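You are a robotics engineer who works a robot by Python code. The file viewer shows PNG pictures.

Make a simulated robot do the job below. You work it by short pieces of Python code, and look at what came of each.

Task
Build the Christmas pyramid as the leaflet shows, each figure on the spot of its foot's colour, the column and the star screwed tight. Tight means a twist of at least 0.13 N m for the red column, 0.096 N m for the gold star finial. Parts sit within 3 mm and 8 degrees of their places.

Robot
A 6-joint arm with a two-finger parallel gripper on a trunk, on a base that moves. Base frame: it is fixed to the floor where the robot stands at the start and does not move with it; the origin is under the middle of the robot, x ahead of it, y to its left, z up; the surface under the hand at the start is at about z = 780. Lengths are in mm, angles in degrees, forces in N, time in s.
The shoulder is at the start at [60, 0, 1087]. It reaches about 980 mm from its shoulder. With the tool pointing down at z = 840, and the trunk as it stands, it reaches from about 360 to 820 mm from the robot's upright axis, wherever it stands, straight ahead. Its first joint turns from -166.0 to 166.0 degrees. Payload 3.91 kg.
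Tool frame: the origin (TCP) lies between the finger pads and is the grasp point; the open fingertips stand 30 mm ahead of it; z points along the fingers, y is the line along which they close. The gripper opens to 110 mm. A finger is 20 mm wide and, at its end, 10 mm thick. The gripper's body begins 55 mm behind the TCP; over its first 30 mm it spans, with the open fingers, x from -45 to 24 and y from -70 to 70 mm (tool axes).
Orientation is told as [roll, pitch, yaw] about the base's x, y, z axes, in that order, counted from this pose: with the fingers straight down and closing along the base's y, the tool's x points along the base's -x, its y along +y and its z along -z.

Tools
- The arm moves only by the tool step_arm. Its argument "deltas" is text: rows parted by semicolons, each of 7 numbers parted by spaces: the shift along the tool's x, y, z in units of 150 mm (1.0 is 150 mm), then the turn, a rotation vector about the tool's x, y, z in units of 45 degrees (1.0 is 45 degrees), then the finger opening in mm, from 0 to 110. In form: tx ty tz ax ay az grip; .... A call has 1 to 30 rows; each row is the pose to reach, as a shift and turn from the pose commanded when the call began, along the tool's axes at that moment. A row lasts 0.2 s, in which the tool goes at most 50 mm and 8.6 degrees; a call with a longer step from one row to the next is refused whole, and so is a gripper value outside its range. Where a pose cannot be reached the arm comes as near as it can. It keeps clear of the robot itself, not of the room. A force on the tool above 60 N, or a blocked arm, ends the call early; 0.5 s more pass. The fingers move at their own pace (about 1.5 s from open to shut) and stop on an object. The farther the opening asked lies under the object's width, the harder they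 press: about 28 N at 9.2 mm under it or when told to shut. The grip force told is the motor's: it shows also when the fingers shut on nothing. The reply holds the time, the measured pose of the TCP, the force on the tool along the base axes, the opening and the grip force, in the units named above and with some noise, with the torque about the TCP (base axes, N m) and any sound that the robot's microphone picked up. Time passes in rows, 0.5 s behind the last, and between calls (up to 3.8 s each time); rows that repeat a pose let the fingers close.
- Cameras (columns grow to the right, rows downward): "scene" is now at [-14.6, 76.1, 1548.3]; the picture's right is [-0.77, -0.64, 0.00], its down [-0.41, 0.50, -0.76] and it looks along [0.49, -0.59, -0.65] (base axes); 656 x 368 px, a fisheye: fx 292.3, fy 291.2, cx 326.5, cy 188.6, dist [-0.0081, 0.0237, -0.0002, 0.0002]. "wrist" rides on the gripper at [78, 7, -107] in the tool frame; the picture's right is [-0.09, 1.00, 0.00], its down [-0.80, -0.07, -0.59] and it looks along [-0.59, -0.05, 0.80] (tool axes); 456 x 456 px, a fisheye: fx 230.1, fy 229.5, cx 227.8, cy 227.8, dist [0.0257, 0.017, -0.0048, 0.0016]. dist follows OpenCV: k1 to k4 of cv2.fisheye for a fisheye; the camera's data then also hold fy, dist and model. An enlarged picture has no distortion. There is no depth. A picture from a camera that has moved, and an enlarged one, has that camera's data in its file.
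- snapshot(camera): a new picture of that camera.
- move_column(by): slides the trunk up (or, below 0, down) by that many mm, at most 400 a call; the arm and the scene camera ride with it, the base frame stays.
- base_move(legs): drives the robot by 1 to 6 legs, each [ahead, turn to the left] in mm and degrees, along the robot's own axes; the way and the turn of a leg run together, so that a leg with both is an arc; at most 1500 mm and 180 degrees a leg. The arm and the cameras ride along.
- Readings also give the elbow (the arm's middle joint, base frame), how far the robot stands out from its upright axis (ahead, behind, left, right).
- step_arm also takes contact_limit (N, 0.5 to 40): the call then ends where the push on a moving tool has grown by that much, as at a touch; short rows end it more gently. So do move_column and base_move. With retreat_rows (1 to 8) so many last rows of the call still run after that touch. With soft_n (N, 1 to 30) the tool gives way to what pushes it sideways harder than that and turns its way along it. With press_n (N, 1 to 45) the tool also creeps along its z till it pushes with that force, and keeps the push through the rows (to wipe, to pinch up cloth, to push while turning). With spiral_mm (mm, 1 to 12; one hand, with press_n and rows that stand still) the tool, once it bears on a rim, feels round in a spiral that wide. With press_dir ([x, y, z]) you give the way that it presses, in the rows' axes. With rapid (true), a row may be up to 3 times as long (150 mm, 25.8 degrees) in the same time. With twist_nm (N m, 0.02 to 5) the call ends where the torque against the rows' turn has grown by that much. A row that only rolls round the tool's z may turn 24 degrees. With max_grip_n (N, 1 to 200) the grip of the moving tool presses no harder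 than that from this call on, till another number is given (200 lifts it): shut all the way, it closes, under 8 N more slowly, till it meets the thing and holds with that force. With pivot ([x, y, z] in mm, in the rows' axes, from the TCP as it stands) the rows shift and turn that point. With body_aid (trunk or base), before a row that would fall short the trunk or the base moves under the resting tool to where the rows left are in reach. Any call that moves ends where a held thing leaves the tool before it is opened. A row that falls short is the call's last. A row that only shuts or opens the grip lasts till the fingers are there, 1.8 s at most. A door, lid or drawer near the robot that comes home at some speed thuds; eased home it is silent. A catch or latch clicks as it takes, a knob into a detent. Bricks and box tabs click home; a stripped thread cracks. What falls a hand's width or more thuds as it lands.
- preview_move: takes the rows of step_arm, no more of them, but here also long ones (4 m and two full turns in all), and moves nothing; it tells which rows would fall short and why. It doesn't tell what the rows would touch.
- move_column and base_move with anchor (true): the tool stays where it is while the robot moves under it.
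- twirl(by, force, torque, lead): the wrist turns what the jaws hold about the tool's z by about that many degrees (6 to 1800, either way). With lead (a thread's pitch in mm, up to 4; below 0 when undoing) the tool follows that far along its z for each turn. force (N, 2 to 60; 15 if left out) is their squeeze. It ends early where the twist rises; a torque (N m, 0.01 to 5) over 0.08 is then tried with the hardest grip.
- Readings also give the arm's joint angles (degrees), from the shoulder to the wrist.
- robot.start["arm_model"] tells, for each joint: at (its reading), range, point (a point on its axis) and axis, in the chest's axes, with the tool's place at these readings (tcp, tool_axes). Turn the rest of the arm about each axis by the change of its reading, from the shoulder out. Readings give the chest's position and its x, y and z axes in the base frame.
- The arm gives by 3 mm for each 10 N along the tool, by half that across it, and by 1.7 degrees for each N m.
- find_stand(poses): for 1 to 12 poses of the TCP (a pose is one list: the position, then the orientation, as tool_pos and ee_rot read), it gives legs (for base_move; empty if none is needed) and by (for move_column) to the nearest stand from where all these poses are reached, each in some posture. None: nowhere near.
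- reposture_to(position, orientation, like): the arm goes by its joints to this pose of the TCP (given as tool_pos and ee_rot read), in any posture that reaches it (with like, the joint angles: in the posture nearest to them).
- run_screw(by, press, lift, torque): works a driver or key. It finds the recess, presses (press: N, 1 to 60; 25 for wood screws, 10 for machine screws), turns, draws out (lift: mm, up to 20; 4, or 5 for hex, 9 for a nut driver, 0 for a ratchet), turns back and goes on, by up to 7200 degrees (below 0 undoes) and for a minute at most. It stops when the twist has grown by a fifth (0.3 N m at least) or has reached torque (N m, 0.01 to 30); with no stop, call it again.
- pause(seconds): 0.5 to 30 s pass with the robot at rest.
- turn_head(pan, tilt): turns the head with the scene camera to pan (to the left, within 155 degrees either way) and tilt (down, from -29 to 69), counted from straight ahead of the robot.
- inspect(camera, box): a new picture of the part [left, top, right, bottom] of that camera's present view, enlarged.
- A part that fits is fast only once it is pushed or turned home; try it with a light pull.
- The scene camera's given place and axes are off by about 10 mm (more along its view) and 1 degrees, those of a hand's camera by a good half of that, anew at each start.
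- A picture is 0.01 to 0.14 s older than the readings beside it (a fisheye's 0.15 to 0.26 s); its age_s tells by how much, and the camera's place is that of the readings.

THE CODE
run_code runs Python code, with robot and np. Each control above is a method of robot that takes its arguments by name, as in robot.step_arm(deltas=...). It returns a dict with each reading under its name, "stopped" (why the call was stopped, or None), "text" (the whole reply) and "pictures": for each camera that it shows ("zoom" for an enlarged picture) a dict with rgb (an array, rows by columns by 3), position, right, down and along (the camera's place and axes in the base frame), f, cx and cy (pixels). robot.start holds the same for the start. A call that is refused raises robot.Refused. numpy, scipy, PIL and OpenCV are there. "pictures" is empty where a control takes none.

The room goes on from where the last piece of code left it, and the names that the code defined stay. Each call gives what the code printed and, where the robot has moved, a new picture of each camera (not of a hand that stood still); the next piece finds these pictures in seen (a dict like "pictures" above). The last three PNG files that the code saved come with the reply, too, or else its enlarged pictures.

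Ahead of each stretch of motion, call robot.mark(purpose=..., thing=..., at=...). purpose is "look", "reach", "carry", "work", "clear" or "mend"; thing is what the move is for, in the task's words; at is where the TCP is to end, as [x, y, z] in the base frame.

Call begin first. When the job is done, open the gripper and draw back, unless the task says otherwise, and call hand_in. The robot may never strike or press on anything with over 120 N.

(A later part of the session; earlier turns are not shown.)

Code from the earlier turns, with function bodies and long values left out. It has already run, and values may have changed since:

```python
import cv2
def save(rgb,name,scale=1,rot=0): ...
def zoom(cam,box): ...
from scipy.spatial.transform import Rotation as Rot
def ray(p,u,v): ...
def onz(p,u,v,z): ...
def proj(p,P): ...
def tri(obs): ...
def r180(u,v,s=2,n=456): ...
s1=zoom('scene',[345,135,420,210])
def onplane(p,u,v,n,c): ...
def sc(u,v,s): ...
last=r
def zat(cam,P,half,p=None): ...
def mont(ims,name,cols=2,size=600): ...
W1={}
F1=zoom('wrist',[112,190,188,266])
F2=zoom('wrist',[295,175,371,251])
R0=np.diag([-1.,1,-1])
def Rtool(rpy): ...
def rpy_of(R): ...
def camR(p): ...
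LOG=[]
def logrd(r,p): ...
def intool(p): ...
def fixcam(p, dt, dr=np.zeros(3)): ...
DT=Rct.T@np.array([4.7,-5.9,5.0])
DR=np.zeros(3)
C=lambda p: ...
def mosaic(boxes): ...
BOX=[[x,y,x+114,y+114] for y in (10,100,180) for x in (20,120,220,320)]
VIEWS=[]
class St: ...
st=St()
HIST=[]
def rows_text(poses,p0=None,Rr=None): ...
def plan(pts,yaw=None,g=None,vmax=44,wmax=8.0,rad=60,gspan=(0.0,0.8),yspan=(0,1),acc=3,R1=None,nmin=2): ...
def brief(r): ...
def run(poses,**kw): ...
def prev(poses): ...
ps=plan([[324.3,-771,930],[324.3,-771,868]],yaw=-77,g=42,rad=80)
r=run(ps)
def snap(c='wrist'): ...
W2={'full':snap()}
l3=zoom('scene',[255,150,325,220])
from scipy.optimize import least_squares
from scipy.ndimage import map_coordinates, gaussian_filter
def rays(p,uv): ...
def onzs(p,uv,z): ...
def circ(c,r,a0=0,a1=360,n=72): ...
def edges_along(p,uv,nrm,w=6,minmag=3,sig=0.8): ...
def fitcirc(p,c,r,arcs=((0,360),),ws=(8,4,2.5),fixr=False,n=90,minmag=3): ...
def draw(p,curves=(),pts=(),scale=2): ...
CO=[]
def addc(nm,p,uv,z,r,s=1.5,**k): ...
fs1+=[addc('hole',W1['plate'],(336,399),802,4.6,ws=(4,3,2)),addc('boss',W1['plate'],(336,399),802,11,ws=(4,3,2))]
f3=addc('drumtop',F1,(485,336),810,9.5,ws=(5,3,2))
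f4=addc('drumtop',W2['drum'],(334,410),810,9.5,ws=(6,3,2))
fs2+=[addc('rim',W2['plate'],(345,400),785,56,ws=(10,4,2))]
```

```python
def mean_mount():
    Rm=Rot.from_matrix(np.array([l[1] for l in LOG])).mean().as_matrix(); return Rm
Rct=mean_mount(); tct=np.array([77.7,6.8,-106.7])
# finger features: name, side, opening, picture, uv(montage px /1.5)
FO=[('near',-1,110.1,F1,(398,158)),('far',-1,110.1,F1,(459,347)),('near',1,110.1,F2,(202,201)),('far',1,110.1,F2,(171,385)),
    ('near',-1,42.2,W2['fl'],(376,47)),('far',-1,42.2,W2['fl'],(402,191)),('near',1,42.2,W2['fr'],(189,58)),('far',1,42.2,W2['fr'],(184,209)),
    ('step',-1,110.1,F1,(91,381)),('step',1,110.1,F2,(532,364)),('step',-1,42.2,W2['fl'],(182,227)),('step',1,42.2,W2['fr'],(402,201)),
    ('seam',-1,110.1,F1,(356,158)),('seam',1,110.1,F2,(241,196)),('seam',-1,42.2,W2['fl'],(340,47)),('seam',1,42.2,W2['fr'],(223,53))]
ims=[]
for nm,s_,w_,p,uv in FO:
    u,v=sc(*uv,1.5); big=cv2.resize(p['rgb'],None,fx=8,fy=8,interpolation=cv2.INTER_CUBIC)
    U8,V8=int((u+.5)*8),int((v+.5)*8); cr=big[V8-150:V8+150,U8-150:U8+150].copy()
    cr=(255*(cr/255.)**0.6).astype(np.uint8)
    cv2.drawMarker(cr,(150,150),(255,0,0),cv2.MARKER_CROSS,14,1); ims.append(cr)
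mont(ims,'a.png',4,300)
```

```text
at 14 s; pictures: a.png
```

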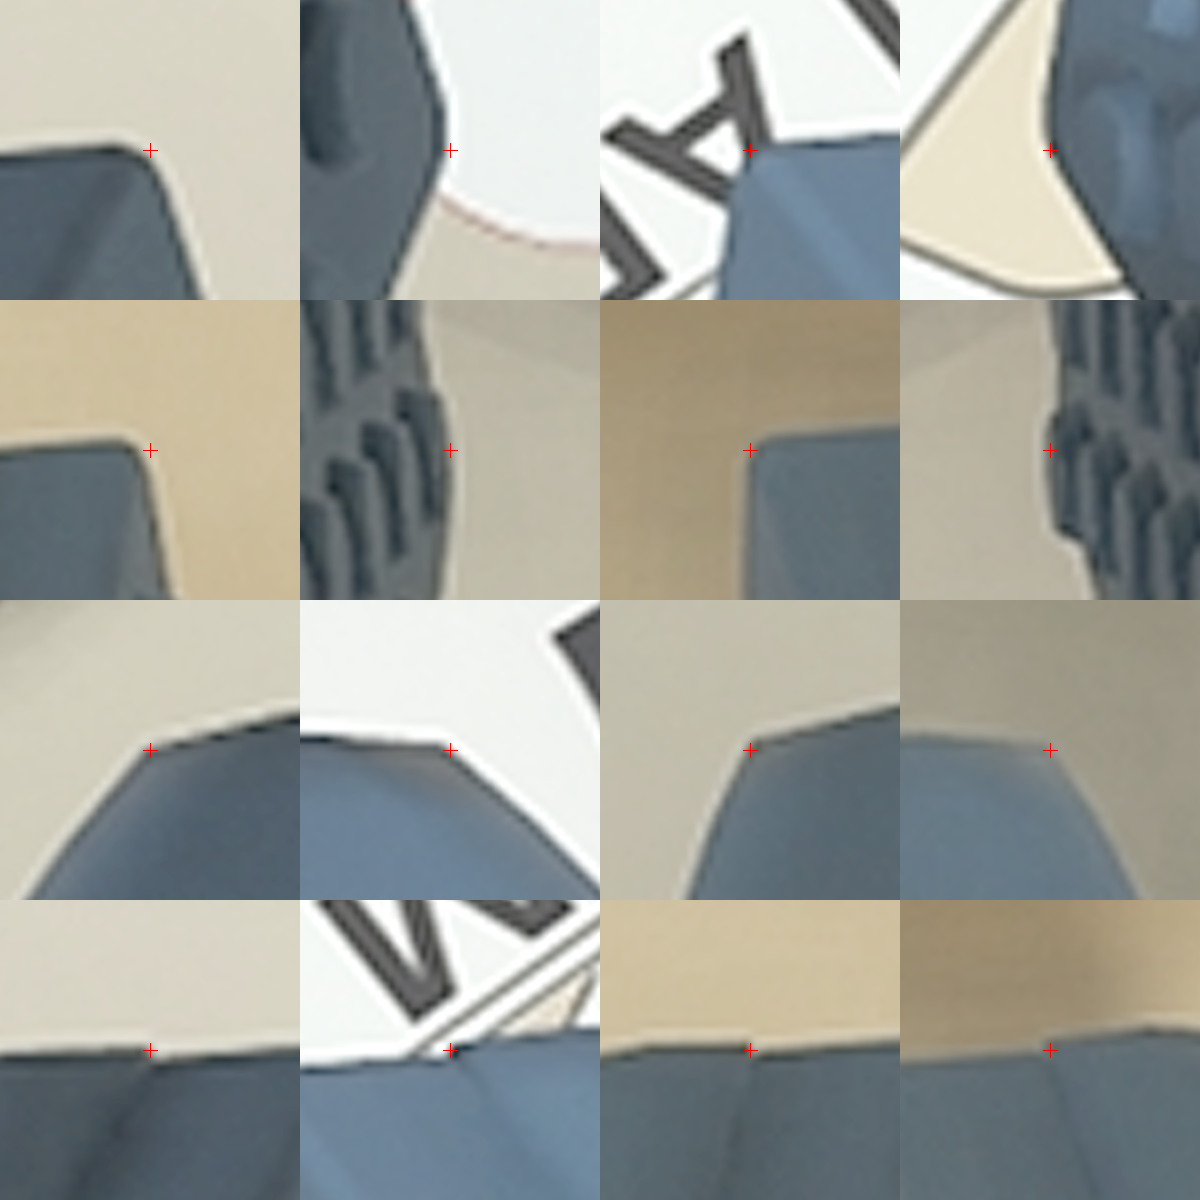

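```python
def vkey(p): return tuple(np.round(p['position'],1))
PO=[]  # point observations (name,picture,uv)
SAMEZ={'blue':'spot','green':'spot','red':'spot','yellow':'spot','rim':'spot','hole':'bosstop','boss':'bosstop'}
ZINIT={'spot':785,'bosstop':802,'drumtop':810}
ZPRI={}
def BA(verbose=True,sp=0.6,sr=0.1):
    global DT,DR,SOL
    vk=sorted({vkey(o[1]) for o in CO+PO}); cn=sorted({o[0] for o in CO}); zn=sorted({SAMEZ.get(n,n) for n in cn}); pn=sorted({o[0] for o in PO})
    fn=['near','far','step','seam']; x0=[*DT,*np.degrees(DR),0,0,0,0,0,0]; ix={}
    for k in vk: ix[k]=len(x0); x0+=[0]*6
    for n in zn: ix['z'+n]=len(x0); x0.append(ZINIT[n])
    for n in cn:
        o=[o for o in CO if o[0]==n][-1]; X=onzs(C(o[1]),o[2],ZINIT[SAMEZ.get(n,n)])[:,:2]
        s=np.linalg.lstsq(np.c_[2*X,np.ones(len(X))],(X**2).sum(1),rcond=None)[0]; ix['c'+n]=len(x0); x0+=[s[0],s[1],np.sqrt(s[2]+s[0]**2+s[1]**2)]
    for n in pn: ix['p'+n]=len(x0); x0+=list(tri([(C(o[1]),*o[2]) for o in PO if o[0]==n])[0])
    for n,v in zip(fn,[(10,0.5,30),(-10,0.5,30),(8,16,5),(10,4,30)]): ix['f'+n]=len(x0); x0+=list(v)
    def cam(p,x):
        q=fixcam(p,x[:3],np.radians(x[3:6])); i=ix[vkey(p)]; q['position']=q['position']+x[i:i+3]
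        M=Rot.from_rotvec(x[i+3:i+6],degrees=True).as_matrix()
        for k in ('right','down','along'): q[k]=M@q[k]
        return q
    def res(x):
        out=[]
        for n,p,E in CO:
            q=cam(p,x); z=x[ix['z'+SAMEZ.get(n,n)]]; cx,cy,r=x[ix['c'+n]:ix['c'+n]+3]; X=onzs(q,E,z)
            px=abs(q['position'][2]-z)/p['f']*1.2
            out.append((np.hypot(X[:,0]-cx,X[:,1]-cy)-r)/px/0.3*np.sqrt(8/len(E)))
        for n,p,uv in PO: out.append((proj(cam(p,x),x[ix['p'+n]:ix['p'+n]+3])-uv)/0.7)
        for k in vk: i=ix[k]; out+= [x[i:i+3]/sp,x[i+3:i+6]/sr]
        Mt=Rot.from_rotvec(x[9:12],degrees=True).as_matrix()@Rct
        for n,s_,w_,p,uv in FO:
            q=dict(p); q['position']=tct+x[6:9]+Mt@x[:3]; q['right'],q['down'],q['along']=(Mt@Rot.from_rotvec(x[3:6],degrees=True).as_matrix()).T
            f=x[ix['f'+n]:ix['f'+n]+3]; out.append((proj(q,[f[0],s_*(w_/2+f[1]),f[2]])-sc(*uv,1.5))/(np.array([0.6,0.6]) if n!='far' else np.array([1.5,3.0])))
        a,b=x[ix['fnear']:ix['fnear']+3],x[ix['ffar']:ix['ffar']+3]
        out+=[[(a[0]+b[0])/0.5,(a[0]-b[0]-19.6)/0.6,(a[2]-30)/0.5,(b[2]-30)/0.5,(a[1]-b[1])/0.2],x[6:9]/0.35,x[9:12]/0.1,x[:3]/8,x[3:6]/0.7]
        for n,(z,s_) in ZPRI.items(): out.append([(x[ix['z'+n]]-z)/s_])
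        return np.concatenate([np.ravel(o) for o in out])
    s=least_squares(res,np.array(x0,float),loss='soft_l1',f_scale=2,x_scale='jac'); x=s.x
    sd=np.sqrt(np.diag(np.linalg.inv(s.jac.T@s.jac)))
    DT=x[:3].copy(); DR=np.radians(x[3:6])
    Mt=Rot.from_rotvec(x[9:12],degrees=True).as_matrix()@Rct
    st.tcam=tct+x[6:9]+Mt@x[:3]; st.Rcam=Mt@Rot.from_rotvec(x[3:6],degrees=True).as_matrix()
    SOL=dict(x=x,ix=ix,cam=lambda p:cam(p,x))
    if verbose:
        print('cost',round(s.cost,1),'DT',DT,sd[:3],'DR',x[3:6],sd[3:6],'cam in tool',st.tcam,x[6:12])
        for k in vk: print(' view',k,x[ix[k]:ix[k]+6])
        for n in cn: print(' ',n,x[ix['c'+n]:ix['c'+n]+3],'z %.2f +- %.2f'%(x[ix['z'+SAMEZ.get(n,n)]],sd[ix['z'+SAMEZ.get(n,n)]]))
        for n in pn[:12]: print(' ',n,x[ix['p'+n]:ix['p'+n]+3])
        for n in fn: print(' ',n,x[ix['f'+n]:ix['f'+n]+3])
def T(p):
    q=dict(p); q['position']=st.tcam; q['right'],q['down'],q['along']=st.Rcam.T; return q
BA()
print('boss in tool', onzs(T(W2['plate']),[sc(345,433,1.5)],866.5-802))
```

```text
cost 45.4 DT [-6.45 -5.74  3.92] [0.43 0.7  0.63] DR [0.43 0.09 0.2 ] [0.16 0.11 0.1 ] cam in tool [  80.65    0.5  -100.14] [ 0.1  -0.07  0.01  0.11  0.02  0.03]
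 view (np.float64(313.4), np.float64(-694.8), np.float64(973.1)) [-0.35 -0.61  1.23 -0.08  0.09  0.31]
 view (np.float64(421.0), np.float64(-345.3), np.float64(1238.1)) [ 0.35  0.61 -1.23  0.29 -0.15 -0.2 ]
  blue [ 316.03 -726.25   13.44] z 779.51 +- 1.35
  boss [ 324.4  -765.3    11.99] z 797.65 +- 1.32
  drumtop [ 476.97 -679.95    9.62] z 805.52 +- 1.30
  green [ 285.38 -773.7    13.42] z 779.51 +- 1.35
  hole [ 324.38 -765.31    4.96] z 797.65 +- 1.32
  red [ 332.97 -804.5    13.42] z 779.51 +- 1.35
  rim [ 324.55 -765.31   55.93] z 779.51 +- 1.35
  yellow [ 363.7  -757.     13.48] z 779.51 +- 1.35
  near [ 9.51  0.6  29.96]
  far [-9.61  0.63 30.02]
  step [ 9.71 14.56  0.98]
  seam [ 9.45  4.27 30.56]
boss in tool [[ 9.46  0.73 64.5 ]]
at 14 s; pictures: none, as the robot has not moved
```

```python
def fit_rigid(obs,model,x0,camf,tilt=True,prior=None):
    """obs: list of (name,pic,E); model: name->(x,y,z,r) in the part's frame (z up). camf(pic)->camera in a z-up frame. x=[x,y,z,yaw,(rx,ry)]"""
    def res(x):
        R=Rot.from_euler('z',x[3],degrees=True).as_matrix()
        if tilt: R=Rot.from_rotvec([x[4],x[5],0],degrees=True).as_matrix()@R
        out=[]
        for n,p,E in obs:
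            q=camf(p); o,d=rays(q,E); o=R.T@(o-x[:3]); d=d@R; cx,cy,cz,r=model[n]
            X=o+d*((cz-o[2])/d[:,2])[:,None]; out.append(np.hypot(X[:,0]-cx,X[:,1]-cy)-r)
        if prior is not None: out.append(prior(x))
        return np.concatenate(out)
    x0=list(x0)[:4]+([0,0] if tilt else [])
    s=least_squares(res,x0,loss='soft_l1',f_scale=0.15); return s.x,float(np.sqrt(np.mean(s.fun**2)))
def Hf(p):
    # camera in the hand frame: tool frame turned z-up (x ahead, y left as at yaw 0), origin TCP
    q=dict(p); q['position']=R0@st.tcam; q['right'],q['down'],q['along']=(R0@st.Rcam).T; return q
PLATE={'red':(40,0,0,13.43),'yellow':(0,40,0,13.43),'blue':(-40,0,0,13.43),'green':(0,-40,0,13.43),'boss':(0,0,18,11.98),'hole':(0,0,18,4.96),'rim':(0,0,0,55.9)}
ob=[o for o in CO if o[1] is W2['plate']]
print(fit_rigid(ob,PLATE,[-6,0,-88,0],Hf)); print(fit_rigid(ob,PLATE,[-6,0,-88,0],Hf,False))
```

```text
(array([ -6.96,   0.64, -87.93,  -1.11,  -0.04,  -0.06]), 0.04546513813432623)
(array([ -6.97,   0.64, -87.89,  -1.1 ]), 0.04776713570089165)
at 14 s; pictures: none, as the robot has not moved
```

```python
def hand2w(v,yaw=None):
    return st.p+(st.R@R0)@np.array(v,float)
tg=hand2w([-6.97,0.64,-54.9]); print(tg)
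ps=plan([tg+[0,0,25],tg],g=36,vmax=18,rad=20)
ps+=[(tg,st.R,10)]
r=run(ps)
W3={'full':snap()}; logrd(r,W3['full'])
W3['plate']=zoom('wrist',[140,125,340,325]); save(W3['plate']['rgb'],'a.png',2)
```

```text
[ 323.36 -764.06  813.1 ]
t 16.0 pos [324.1, -765.4, 816.7] rot [0.0, 0.0, -77.1] F [-0.3, -0.3, 7.7] T [-0.08, 0.17, 0.03] w 22.9 gf 28.2 stopped None
  > joints allow a turn about the tool's z of: [150.0, -190.0]
  cmd [ 323.36 -764.06  813.1 ] [  0.   0. -77.] meas-cmd [ 0.74 -1.34  3.6 ] q [6.1, 45.9, 0.0, 108.7, 0.1, 25.4, 22.2]
cam in tool [  77.9     6.56 -105.6 ] [-27.67 -30.22  91.55]
at 16 s; pictures: scene, wrist, a.png
```

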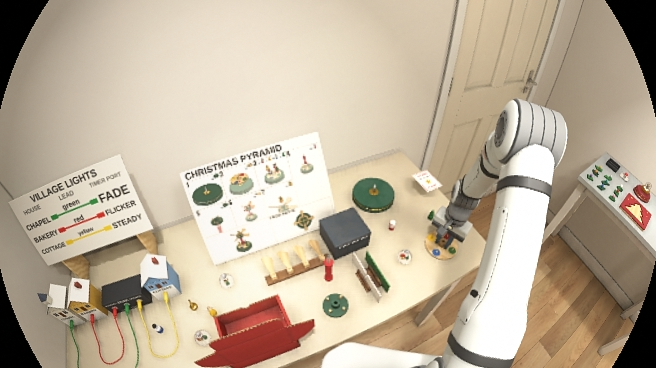

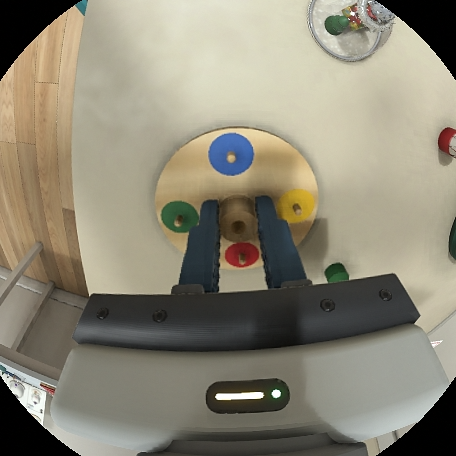

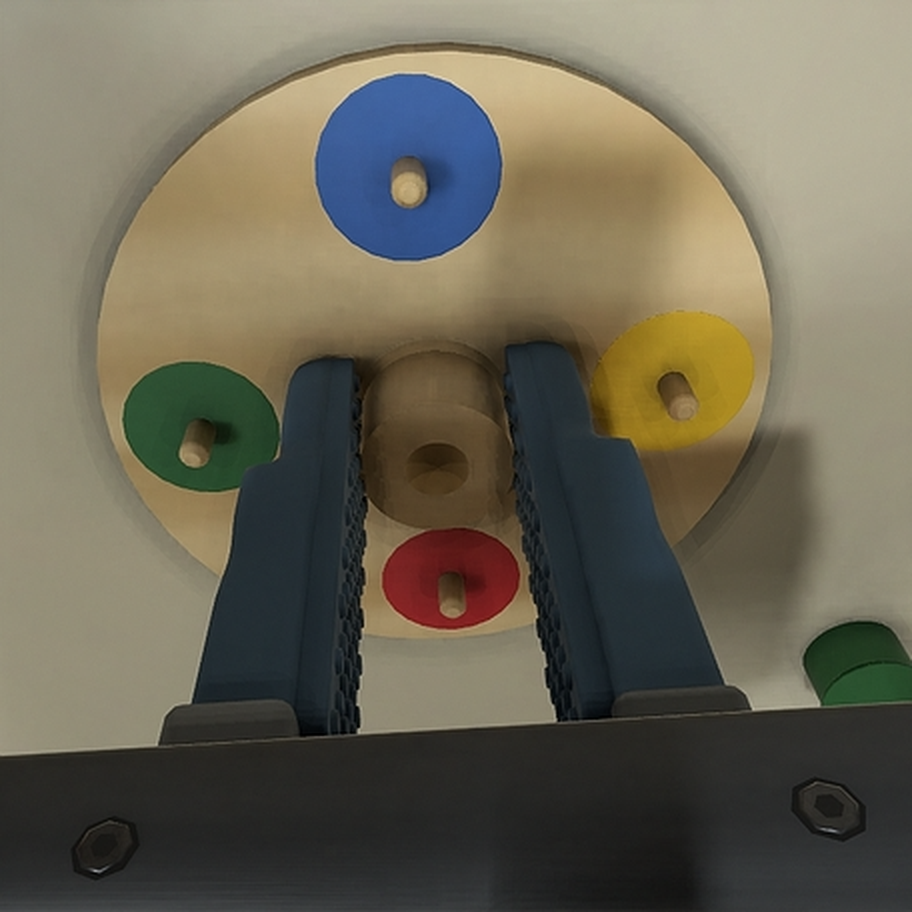

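```python
def part_edges(p,model,x,camf,names=None,ws=(8,4,2.5),arcs=None):
    q=camf(p); R=Rot.from_euler('z',x[3],degrees=True).as_matrix(); ob=[]
    for n in (names or model):
        cx,cy,cz,r=model[n]
        try:
            f=fitcirc(q,x[:3]+R@[cx,cy,cz],r,ws=ws,arcs=(arcs or {}).get(n,((0,360),)))
        except Exception as e: print(n,'fail',e); continue
        print('  ',n,f['c'],round(f['r'],2),f['n'],round(f['rms'],3)); ob.append((n,p,f['E']))
    return ob
ob=part_edges(W3['plate'],PLATE,np.array([0,0,-34,-1.]),Hf,['red','yellow','blue','green'])
print(fit_rigid(ob,PLATE,[0,0,-34,0],Hf)); print(fit_rigid(ob,PLATE,[0,0,-34,0],Hf,False))
print(W3['full']['position'],W2['full']['position'])
ob3=ob
```

```text
red [ 44.47   0.71 -34.  ] 13.74 90 0.077
   yellow [  2.56  40.75 -34.  ] 13.74 85 0.126
   blue [-37.41  -1.1  -34.  ] 13.74 90 0.039
   green [  4.42 -41.15 -34.  ] 13.74 80 0.061
(array([  1.57,  -0.18, -30.91,   1.27,  -0.04,  -0.01]), 0.08140116960522992)
(array([  1.57,  -0.18, -30.9 ,   1.28]), 0.08179848825634264)
[ 313.1 -688.   922.3] [ 313.4 -694.8  973.1]
at 16 s; pictures: none, as the robot has not moved
```

```python
z=zoom('wrist',[140,125,340,325]); print(z['position'],z['age_s'],W3['plate']['position'],W3['plate']['age_s'],np.abs(z['rgb'].astype(float)-W3['plate']['rgb']).mean())
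ob=part_edges(z,PLATE,np.array([1.5,0,-31,1.2]),Hf,['red','yellow','blue','green'])
print(fit_rigid(ob,PLATE,[0,0,-34,0],Hf))
for nm,E in [(o[0],o) for o in CO if o[1] is W2['plate']][:1]: pass
# the v2 pictures against each other: first full picture, a late tile
t=VIEWS[1]['tiles'][5]; obt=part_edges(t,PLATE,np.array([-7,.6,-88,-1.1]),Hf,['green','blue']); 
obt=part_edges(W2['plate'],PLATE,np.array([-7,.6,-88,-1.1]),Hf,['green','blue'])
print(seen['wrist']['position'],seen['wrist']['age_s'])
```

```text
[ 313.1 -688.   922.3] 0.246 [ 313.1 -688.   922.3] 0.246 7.37135144146917
   red [ 41.67   0.71 -31.  ] 13.43 90 0.076
   yellow [  0.69  39.86 -31.  ] 13.42 84 0.119
   blue [-38.38  -1.07 -31.  ] 13.43 90 0.038
   green [  2.52 -40.22 -31.  ] 13.43 80 0.061
(array([  1.57,  -0.18, -30.91,   1.27,  -0.04,  -0.01]), 0.08046144277737853)
   green [ -7.77 -39.4  -88.  ] 13.43 90 0.041
   blue [-46.96   1.34 -88.  ] 13.41 50 0.036
   green [ -7.67 -39.37 -88.  ] 13.45 90 0.042
   blue [-46.92   1.43 -88.  ] 13.43 90 0.034
[ 313.1 -688.   922.3] 0.246
at 16 s; pictures: 075_zoom.png
```

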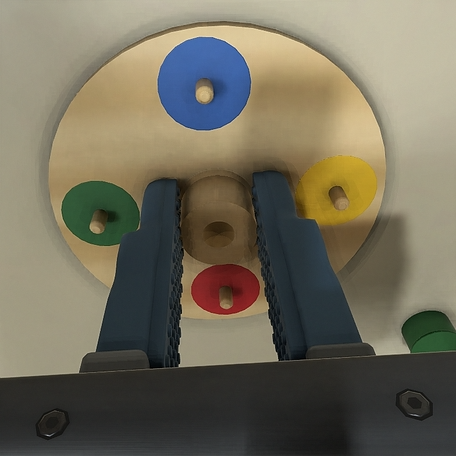

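```python
import inspect as _i
VS={vkey(W2['full']):(5.0,0.3)}
src=open('/dev/null').read()
def BA(verbose=True,sp=0.6,sr=0.1):
    global DT,DR,SOL
    vk=sorted({vkey(o[1]) for o in CO+PO}); cn=sorted({o[0] for o in CO}); zn=sorted({SAMEZ.get(n,n) for n in cn}); pn=sorted({o[0] for o in PO})
    fn=['near','far','step','seam']; x0=[*DT,*np.degrees(DR),0,0,0,0,0,0]; ix={}
    for k in vk: ix[k]=len(x0); x0+=[0]*6
    for n in zn: ix['z'+n]=len(x0); x0.append(ZINIT[n])
    for n in cn:
        o=[o for o in CO if o[0]==n][-1]; X=onzs(C(o[1]),o[2],ZINIT[SAMEZ.get(n,n)])[:,:2]
        s=np.linalg.lstsq(np.c_[2*X,np.ones(len(X))],(X**2).sum(1),rcond=None)[0]; ix['c'+n]=len(x0); x0+=[s[0],s[1],np.sqrt(s[2]+s[0]**2+s[1]**2)]
    for n in pn: ix['p'+n]=len(x0); x0+=list(tri([(C(o[1]),*o[2]) for o in PO if o[0]==n])[0])
    for n,v in zip(fn,[(10,0.5,30),(-10,0.5,30),(8,16,5),(10,4,30)]): ix['f'+n]=len(x0); x0+=list(v)
    def cam(p,x):
        q=fixcam(p,x[:3],np.radians(x[3:6])); i=ix[vkey(p)]; q['position']=q['position']+x[i:i+3]
        M=Rot.from_rotvec(x[i+3:i+6],degrees=True).as_matrix()
        for k in ('right','down','along'): q[k]=M@q[k]
        return q
    def res(x):
        out=[]; cc=lambda n:x[ix['c'+n]:ix['c'+n]+3]
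        for n,p,E in CO:
            q=cam(p,x); z=x[ix['z'+SAMEZ.get(n,n)]]; cx,cy,r=cc(n); X=onzs(q,E,z)
            px=abs(q['position'][2]-z)/p['f']*1.2
            out.append((np.hypot(X[:,0]-cx,X[:,1]-cy)-r)/px/0.3*np.sqrt(8/len(E)))
        for n,p,uv in PO: out.append((proj(cam(p,x),x[ix['p'+n]:ix['p'+n]+3])-uv)/0.7)
        for k in vk: i=ix[k]; a,b=VS.get(k,(sp,sr)); out+= [x[i:i+3]/a,x[i+3:i+6]/b]
        for grp in COAX:
            g=[n for n in grp if n in cn]
            for n in g[1:]: out.append((cc(n)[:2]-cc(g[0])[:2])/0.05)
        for a,b,c_,d in SAMED: out.append([(np.linalg.norm(cc(a)[:2]-cc(b)[:2])-np.linalg.norm(cc(c_)[:2]-cc(d)[:2]))/0.05])
        Mt=Rot.from_rotvec(x[9:12],degrees=True).as_matrix()@Rct
        for n,s_,w_,p,uv in FO:
            q=dict(p); q['position']=tct+x[6:9]+Mt@x[:3]; q['right'],q['down'],q['along']=(Mt@Rot.from_rotvec(x[3:6],degrees=True).as_matrix()).T
            f=x[ix['f'+n]:ix['f'+n]+3]; out.append((proj(q,[f[0],s_*(w_/2+f[1]),f[2]])-sc(*uv,1.5))/(np.array([0.6,0.6]) if n!='far' else np.array([1.5,3.0])))
        a,b=x[ix['fnear']:ix['fnear']+3],x[ix['ffar']:ix['ffar']+3]
        out+=[[(a[0]+b[0])/0.5,(a[0]-b[0]-19.3)/0.6,(a[2]-29.7)/0.5,(b[2]-29.7)/0.5,(a[1]-b[1])/0.2],x[6:9]/0.35,x[9:12]/0.1,x[:3]/8,x[3:6]/0.7]
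        for n,(z,s_) in ZPRI.items(): out.append([(x[ix['z'+n]]-z)/s_])
        return np.concatenate([np.ravel(o) for o in out])
    s=least_squares(res,np.array(x0,float),loss='soft_l1',f_scale=2,x_scale='jac'); x=s.x
    sd=np.sqrt(np.abs(np.diag(np.linalg.pinv(s.jac.T@s.jac))))
    DT=x[:3].copy(); DR=np.radians(x[3:6])
    Mt=Rot.from_rotvec(x[9:12],degrees=True).as_matrix()@Rct
    st.tcam=tct+x[6:9]+Mt@x[:3]; st.Rcam=Mt@Rot.from_rotvec(x[3:6],degrees=True).as_matrix()
    SOL=dict(x=x,ix=ix,cam=lambda p:cam(p,x))
    if verbose:
        print('cost',round(s.cost,1),'DT',DT,sd[:3],'DR',x[3:6],sd[3:6],'cam in tool',st.tcam,x[6:12])
        for k in vk: print(' view',[float(v) for v in k],x[ix[k]:ix[k]+6])
        for n in cn: print(' ',n,x[ix['c'+n]:ix['c'+n]+3],'z %.2f +- %.2f'%(x[ix['z'+SAMEZ.get(n,n)]],sd[ix['z'+SAMEZ.get(n,n)]]))
        for n in pn[:12]: print(' ',n,x[ix['p'+n]:ix['p'+n]+3])
        for n in fn: print(' ',n,x[ix['f'+n]:ix['f'+n]+3])
COAX=[['boss','hole','rim']]; SAMED=[('red','blue','red3','blue3'),('green','yellow','green3','yellow3')]
for n,p,E in ob3: CO.append((n+'3',p,E)); SAMEZ[n+'3']='spot'
Rct=mean_mount(); BA()
print('pin',onz(C(W1['base']),*sc(1021-684,474,1.5),842),'washer',onz(C(W1['base']),*sc(1029-684,391,1.5),807))
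cz=zoom('scene',[400,155,455,210]); save(cz['rgb'],'a.png',1)
```

```text
cost 38.2 DT [-6.38 -5.62  3.58] [0.43 0.63 0.62] DR [ 0.48 -0.02  0.16] [0.12 0.11 0.1 ] cam in tool [  80.66    0.64 -100.47] [ 0.01 -0.01  0.01  0.03  0.    0.  ]
 view [313.1, -688.0, 922.3] [-0.   -0.   -0.03  0.01 -0.01 -0.  ]
 view [313.4, -694.8, 973.1] [-0.98 -1.7   6.3  -0.22  0.21  0.59]
 view [421.0, -345.3, 1238.1] [ 0.01  0.02 -0.05  0.04 -0.03 -0.05]
  blue [ 314.83 -727.45   13.42] z 785.20 +- 1.16
  blue3 [ 314.31 -728.14   13.41] z 785.20 +- 1.16
  boss [ 323.39 -766.47   11.98] z 803.16 +- 1.13
  drumtop [ 475.15 -680.52    9.57] z 810.66 +- 1.14
  green [ 284.37 -775.08   13.42] z 785.20 +- 1.16
  green3 [ 285.25 -776.65   13.42] z 785.20 +- 1.16
  hole [ 323.39 -766.48    4.96] z 803.16 +- 1.13
  red [ 332.   -805.59   13.41] z 785.20 +- 1.16
  red3 [ 333.79 -805.74   13.42] z 785.20 +- 1.16
  rim [ 323.4  -766.48   55.87] z 785.20 +- 1.16
  yellow [ 362.48 -757.92   13.45] z 785.20 +- 1.16
  yellow3 [ 362.79 -757.14   13.42] z 785.20 +- 1.16
  near [ 9.53  0.62 29.68]
  far [-9.54  0.63 29.7 ]
  step [ 9.75 14.56  0.67]
  seam [ 9.5   4.26 30.23]
pin [ 616.7  -720.14  842.  ] washer [ 617.41 -721.92  807.  ]
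at 16 s; pictures: a.png
```

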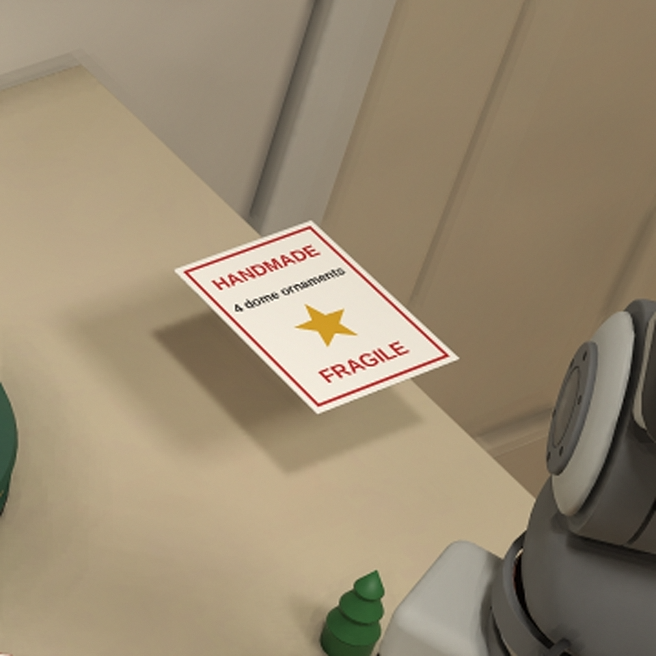

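```python
for a_,b_ in [((175,270),(180,215)),((318,414),(357,315)),((459,357),(481,244)),((311,221),(303,151))]:
    print(tri([(cz,*a_),(s1,*sc(*b_,1.4))]))
print(tri([(cz,326,326),(C(VIEWS[0]['tiles'][9]),96,436)]))
q=C(W1['base'])
fw=fitcirc(q,[617.4,-721.9,807],16,ws=(6,3,2),arcs=((-150,-70),(-30,30),(60,180))); print(fw['c'],fw['r'],fw['n'],fw['rms'])
im=draw(q,curves=[circ([*fw['c'][:2],805],75,n=120),circ([*fw['c'][:2],780],75,n=120)],pts=[fw['E']],scale=3); save(im,'a.png')
```

```text
(array([ 575.36, -867.67,  839.28]), [0.17, 0.17])
(array([ 485.83, -853.98,  839.23]), [0.41, 0.41])
(array([ 476.79, -927.07,  837.46]), [0.19, 0.19])
(array([ 566.15, -939.95,  837.3 ]), [0.15, 0.15])
(array([ 510.95, -881.47,  853.94]), [1.44, 1.44])
[ 617.39 -722.34  807.  ] 15.924097749995585 64 0.1081505912750792
at 16 s; pictures: a.png
```

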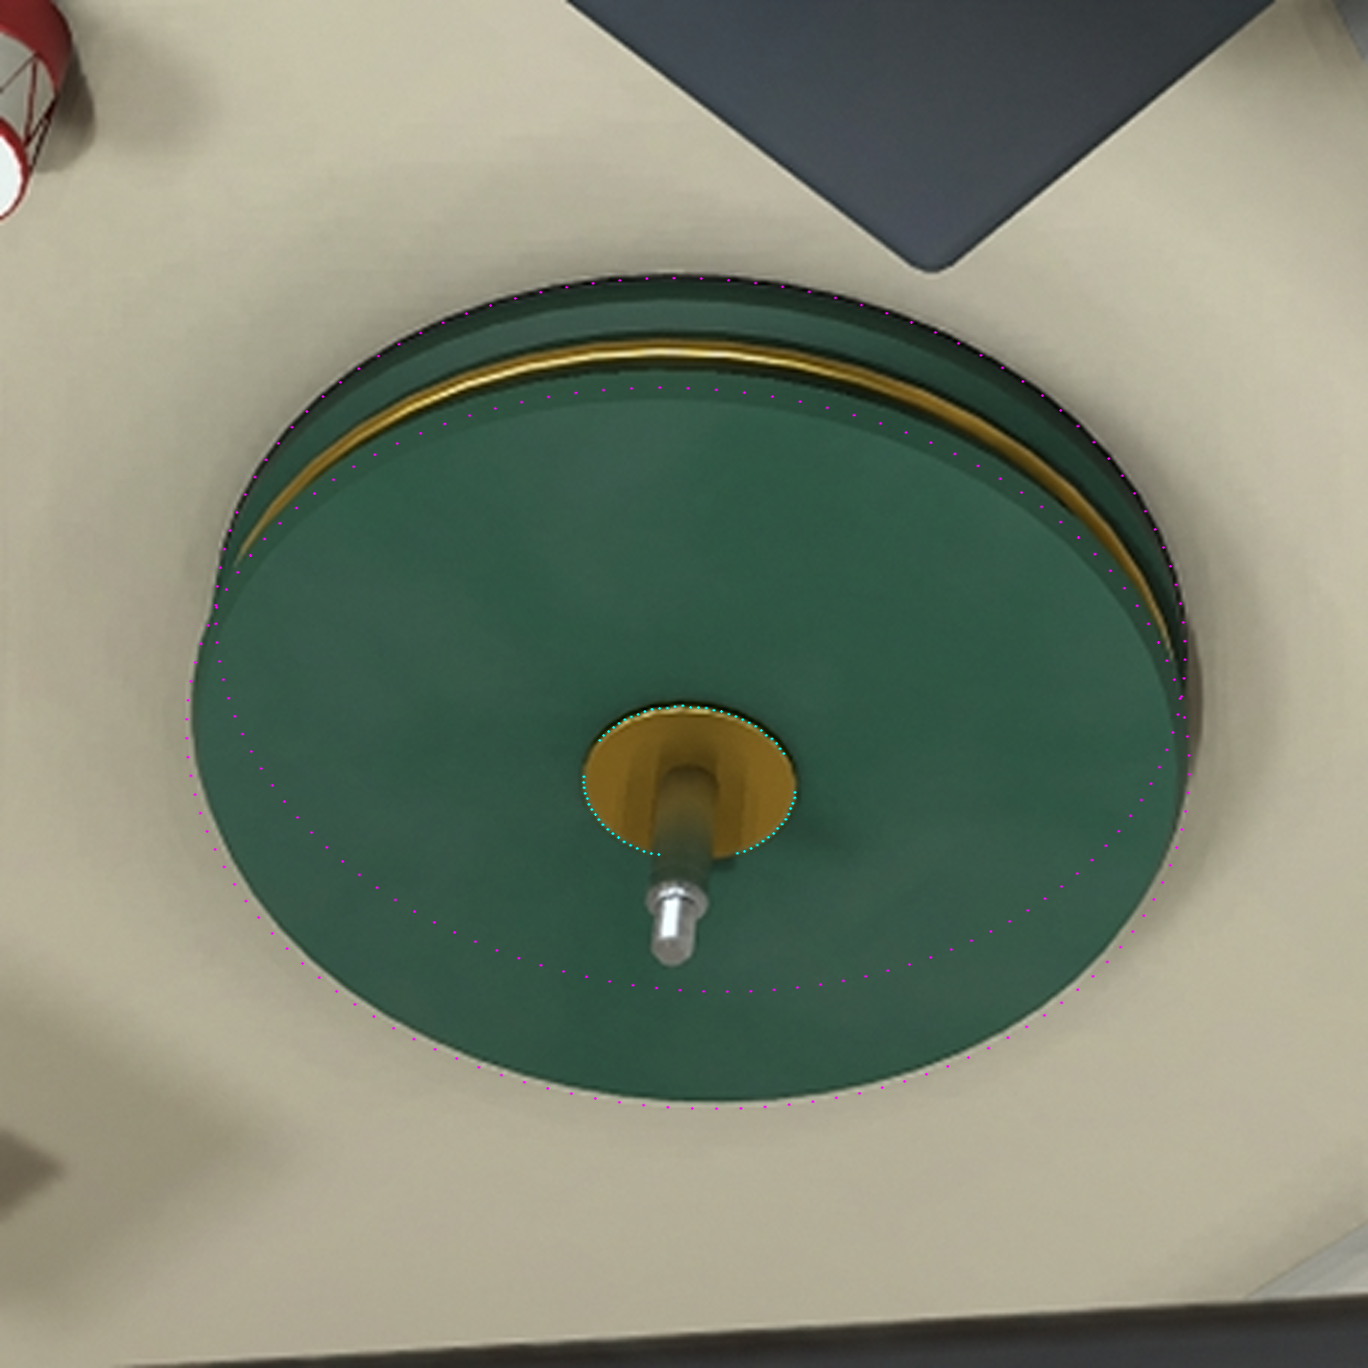

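```python
def Rz(a): return Rot.from_euler('z',a,degrees=True).as_matrix()
def hold(ps,n=2): return ps+[ps[-1]]*n
AX=np.array([617.4,-722.3,0])
tg=AX-Rz(-33)@[1.57,-0.18,0]+[0,0,888]
ps=hold(plan([[st.p[0]+3,st.p[1],900],[tg[0]-12,tg[1]-2,902],tg],yaw=-33,rad=45,yspan=(0.1,0.95)))
prev(ps)
robot.mark(purpose='carry',thing='turntable plate',at=[float(tg[0]),float(tg[1]),843])
r=run(ps)
W4={'full':snap()}; logrd(r,W4['full'])
W4['base']=zoom('wrist',[130,70,340,280]); save(W4['base']['rgb'],'a.png',2)
S4=zoom('scene',[343,155,405,217]); save(S4['rgb'],'b.png',1.3)
```

```text
13 rows: every row is in reach
t 18.7 pos [616.9, -721.0, 889.4] rot [0.0, -0.2, -33.2] F [0.1, -0.4, -0.4] T [0.02, -0.03, 0.0] w 22.9 gf 28.0 stopped None
  > mean force: [0.29, -0.12, -0.55]
  > joints allow a turn about the tool's z of: [170.0, -170.0]
  cmd [ 616.18 -721.29  888.  ] [  0.   0. -33.] meas-cmd [0.72 0.29 1.4 ] q [-16.3, 58.6, 0.0, 64.2, 0.0, 57.0, 0.9]
cam in tool [  75.97    5.26 -106.37] [-27.48 -30.14  91.55]
at 19 s; pictures: scene, wrist, a.png, b.png
```

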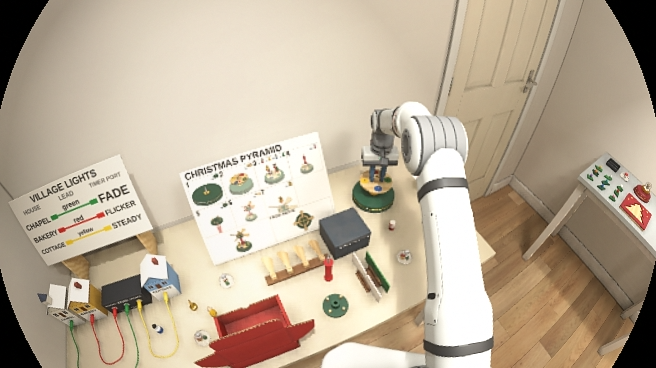

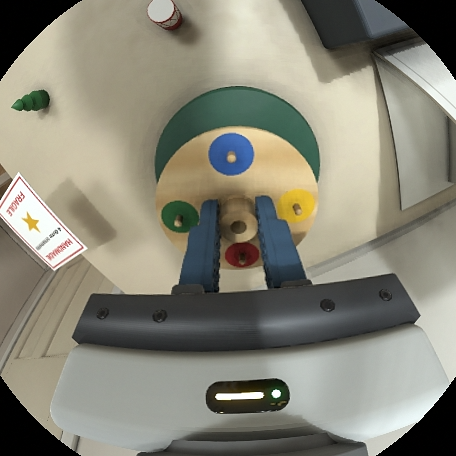

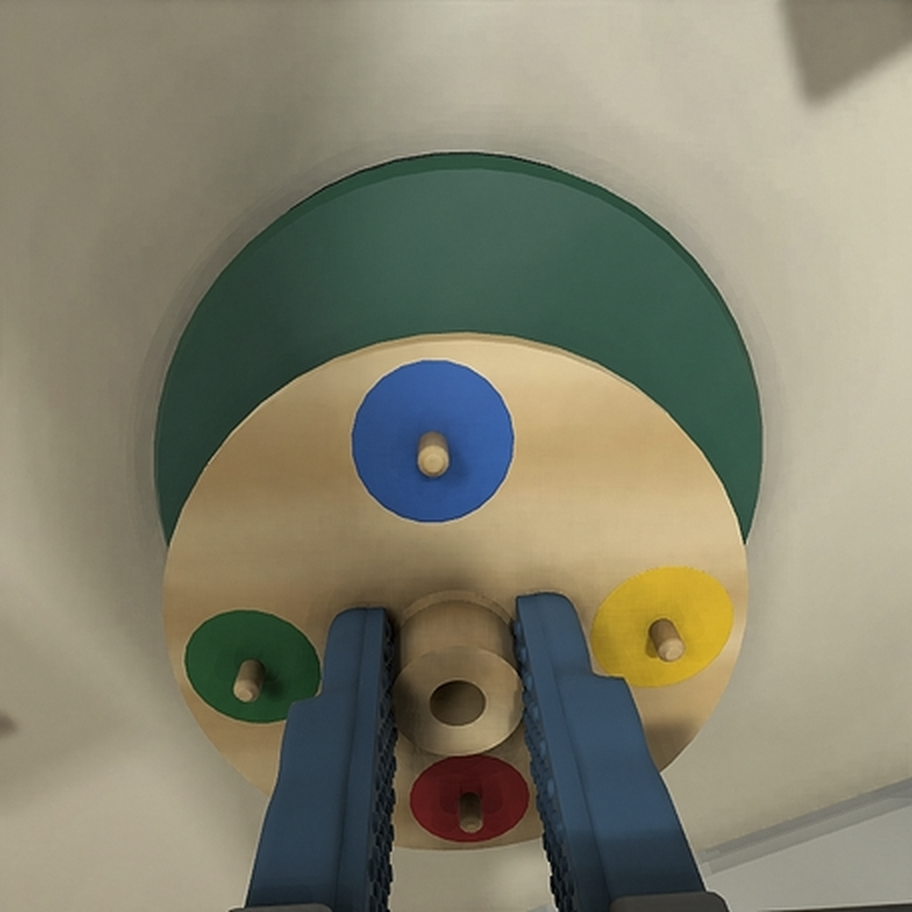

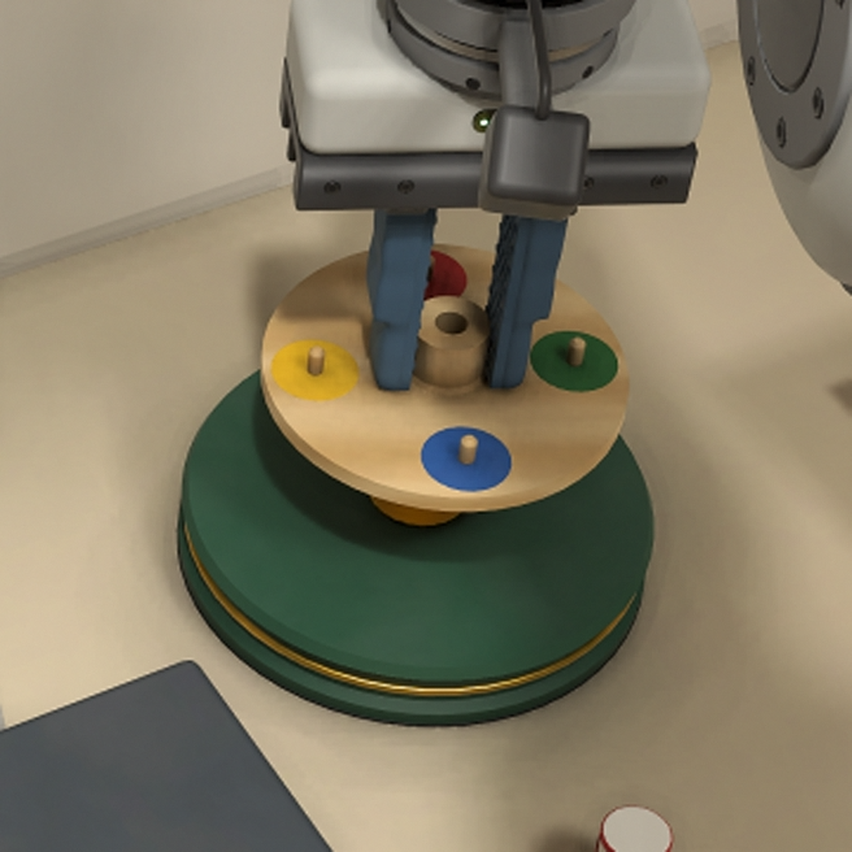

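```python
ob=part_edges(W4['base'],PLATE,np.array([1.5,0,-31,1.2]),Hf,['red','yellow','blue','green','hole'])
print(fit_rigid(ob,PLATE,[0,0,-34,0],Hf))
q=C(W4['base'])
fa=fitcirc(q,[617.4,-722.3,802],75,ws=(10,4,2),arcs=((40,115),(180,255))); print('outer',fa['c'],fa['r'],fa['n'],fa['rms'])
fb=fitcirc(q,[*fa['c'][:2],805],fa['r']*(184/187)-2.5,ws=(3,2,1.5),arcs=((70,225),),minmag=1); print('inner',fb['c'],fb['r'],fb['n'],fb['rms'])
q1=C(W1['base'])
fc=fitcirc(q1,[617.4,-722.3,805],72.5,ws=(4,2,1.5),arcs=((50,185),),minmag=0.7); print('inner v1',fc['c'],fc['r'],fc['n'],fc['rms'])
fd=fitcirc(q1,[617.4,-722.3,802],75,ws=(4,2,1.5),arcs=((-140,-100),(-20,20))); print('outer v1',fd['c'],fd['r'],fd['n'],fd['rms'])
fe=fitcirc(q1,[617.4,-722.3,780],75,ws=(4,2,1.5),arcs=((40,200),)); print('bottom v1',fe['c'],fe['r'],fe['n'],fe['rms'])
W4['drum']=zoom('wrist',[128,0,204,76]); W4['tree']=zoom('wrist',[0,62,76,138]); W4['card']=zoom('wrist',[0,170,100,270])
mont([draw(q,pts=[fa['E'],fb['E']]),draw(q1,pts=[fc['E'],fd['E'],fe['E']]),W4['drum'],W4['tree']],'a.png',2,684)
```

```text
red [ 41.86   0.77 -31.  ] 13.47 89 0.092
   yellow [  0.89  39.97 -31.  ] 13.5 79 0.078
   blue [-38.35  -0.97 -31.  ] 13.45 90 0.042
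   green [  2.61 -40.24 -31.  ] 13.44 83 0.083
   hole [  1.72  -0.06 -13.  ] 4.98 90 0.037
(array([  1.53,  -0.09, -30.67,   1.23,  -0.03,  -0.07]), 0.07378169285332409)
outer [ 617.21 -719.81  802.  ] 74.23328832833639 30 0.11887881349113599
inner [ 618.61 -720.75  805.  ] 73.12173340048507 19 0.026707728505086892
inner v1 [ 617.52 -722.48  805.  ] 72.9958555416113 33 0.06574265664168182
outer v1 [ 618.87 -724.99  802.  ] 73.81216487476668 20 0.1073024551645891
bottom v1 [ 617.26 -721.97  780.  ] 75.30526796960565 40 0.0702444148229469
at 19 s; pictures: a.png
```

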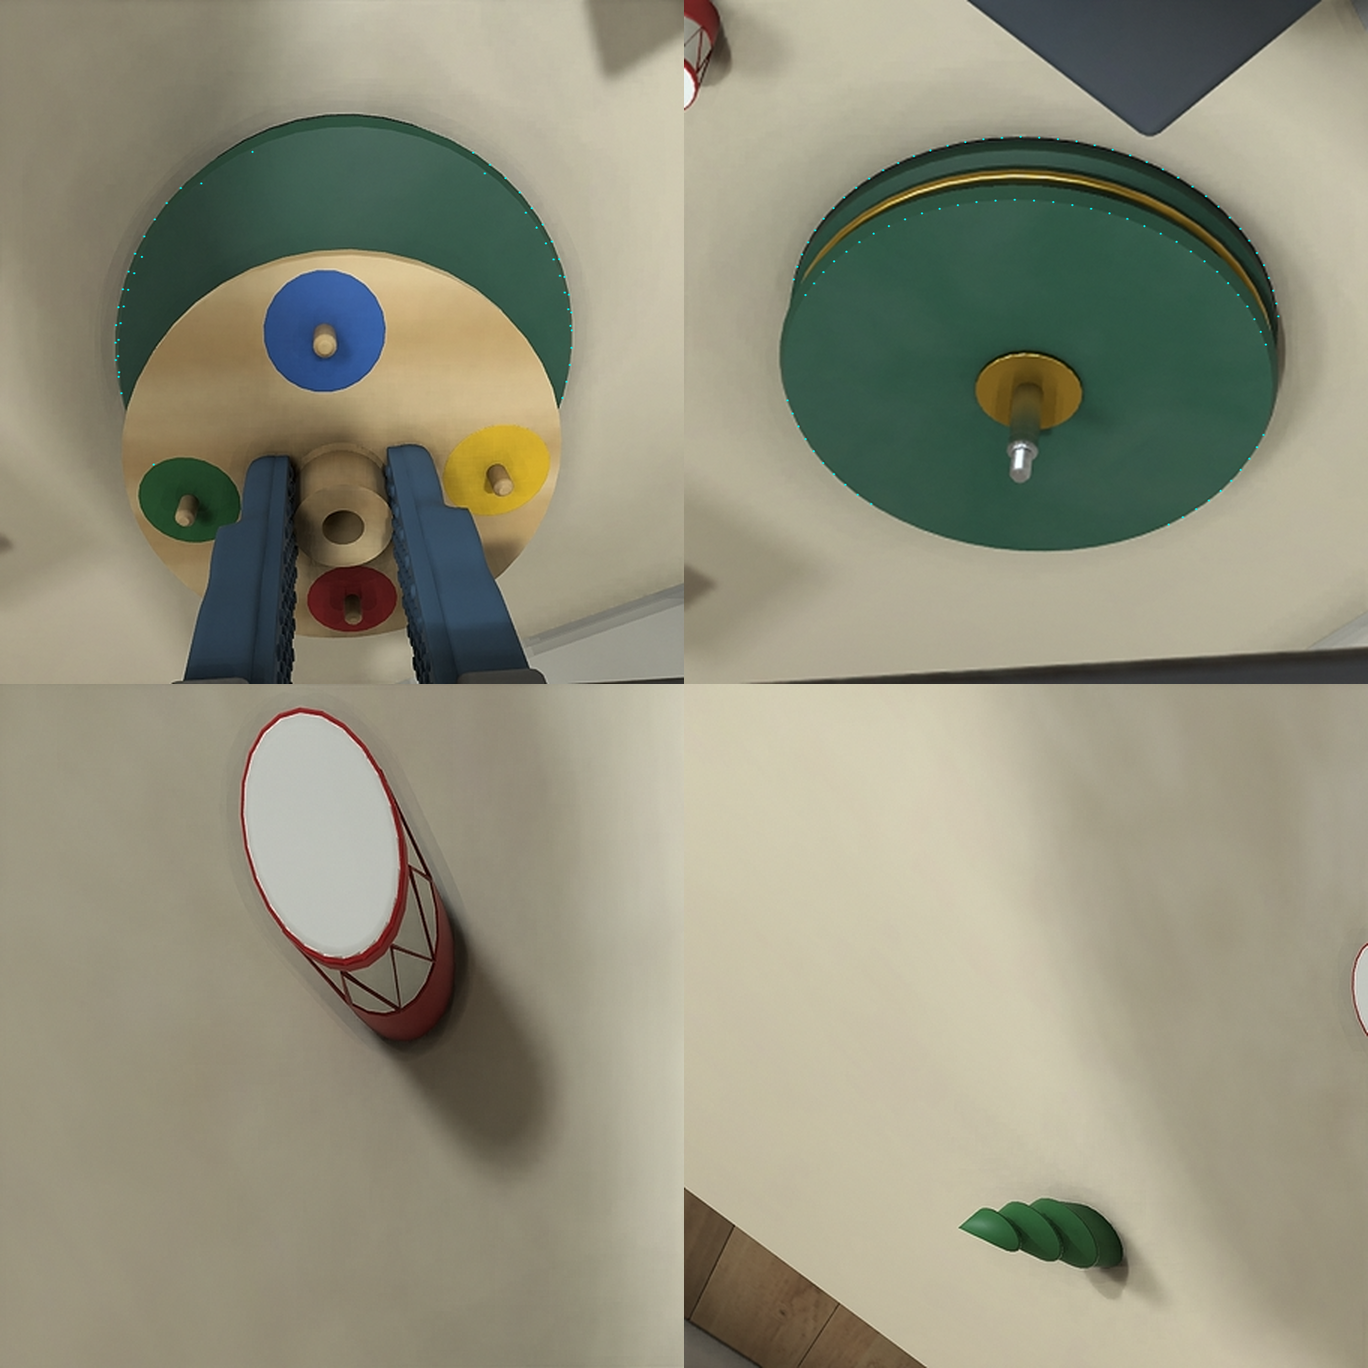

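```python
q=C(W4['base'])
fa=fitcirc(q,[617.6,-720.3,803],74.5,ws=(4,2,1.5),arcs=((45,120),(175,250)),n=180); print('outer',fa['c'],fa['r'],fa['n'],fa['rms'])
Wb=zoom('wrist',[170,70,300,200]); qb=C(Wb)
fb=fitcirc(qb,[*fa['c'][:2],805],fa['r']-2,ws=(4,2,1.5),arcs=((95,200),),minmag=0.8,n=180,fixr=True); print('inner',fb['c'],fb['r'],fb['n'],fb['rms'])
fb2=fitcirc(q,[*fa['c'][:2],805],fa['r']-2,ws=(1.5,1.5),arcs=((50,245),),minmag=0.8,n=180); print('inner',fb2['c'],fb2['r'],fb2['n'],fb2['rms'])
mont([draw(q,pts=[fa['E'],fb2['E']]),draw(qb,pts=[fb['E']])],'a.png',2,684)
f5=addc('drumtop',W4['drum'],(322,835-684),810.6,9.5,ws=(6,3,2))
PO+=[('treetip',W4['tree'],np.array(sc(959-684,1228-684,1.5))),('treetip',W2['tree'],np.array(sc(1077-684,489,1.5)))]
CO+=[('btop',W1['base'],fc['E']),('btop',Wb,fb['E']),('brim',W4['base'],fa['E']),('bbot',W1['base'],fe['E']),('washer',W1['base'],fw['E'])]
ZINIT.update(btop=805,brim=803,bbot=780,washer=807); COAX.append(['btop','brim','bbot','washer'])
ZPRI['brim']=(803,0.5)
Rct=mean_mount(); BA()
```

```text
outer [ 616.9  -719.66  803.  ] 73.87858049315892 69 0.11987624879580937
inner [ 616.85 -719.63  805.  ] 71.87858049315892 52 0.10232959364124167
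inner [ 617.78 -720.25  805.  ] 72.89866480702814 94 0.07742923655692999
drumtop [ 476.16 -679.03  810.6 ] 9.6 90 0.035
cost 50.5 DT [-6.41 -5.26  3.14] [0.42 0.61 0.57] DR [0.52 0.03 0.1 ] [0.11 0.09 0.09] cam in tool [  80.61    0.6  -100.89] [-0.02 -0.03  0.16  0.02  0.01  0.06]
 view [313.1, -688.0, 922.3] [ 0.   -0.    0.06  0.01 -0.01  0.  ]
 view [313.4, -694.8, 973.1] [-0.17 -0.83  6.27 -0.22  0.19  0.62]
 view [421.0, -345.3, 1238.1] [ 0.32  0.12 -0.32  0.05 -0.02 -0.03]
 view [555.9, -674.8, 995.5] [-0.32 -0.11  0.72 -0.02 -0.01  0.04]
  bbot [ 617.3  -720.03   75.11] z 780.99 +- 0.77
  blue [ 315.72 -726.42   13.39] z 786.10 +- 0.71
  blue3 [ 314.33 -728.     13.38] z 786.10 +- 0.71
  boss [ 324.33 -765.33   11.95] z 804.03 +- 0.70
  brim [ 617.28 -720.04   74.56] z 802.68 +- 0.49
  btop [ 617.29 -720.04   72.63] z 806.41 +- 0.72
  drumtop [ 475.65 -679.29    9.58] z 811.57 +- 0.66
  green [ 285.42 -773.98   13.39] z 786.10 +- 0.71
  green3 [ 285.4  -776.43   13.38] z 786.10 +- 0.71
  hole [ 324.33 -765.33    4.95] z 804.03 +- 0.70
  red [ 332.99 -804.32   13.37] z 786.10 +- 0.71
  red3 [ 333.86 -805.37   13.38] z 786.10 +- 0.71
  rim [ 324.34 -765.33   55.74] z 786.10 +- 0.71
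  washer [ 617.28 -720.05   15.86] z 808.23 +- 0.74
  yellow [ 363.32 -756.73   13.42] z 786.10 +- 0.71
  yellow3 [ 362.75 -756.87   13.39] z 786.10 +- 0.71
  treetip [ 425.7  -820.39  825.55]
  near [ 9.57  0.66 29.47]
  far [-9.55  0.68 29.6 ]
  step [ 9.82 14.56  0.34]
  seam [ 9.61  4.26 29.91]
at 19 s; pictures: a.png
```

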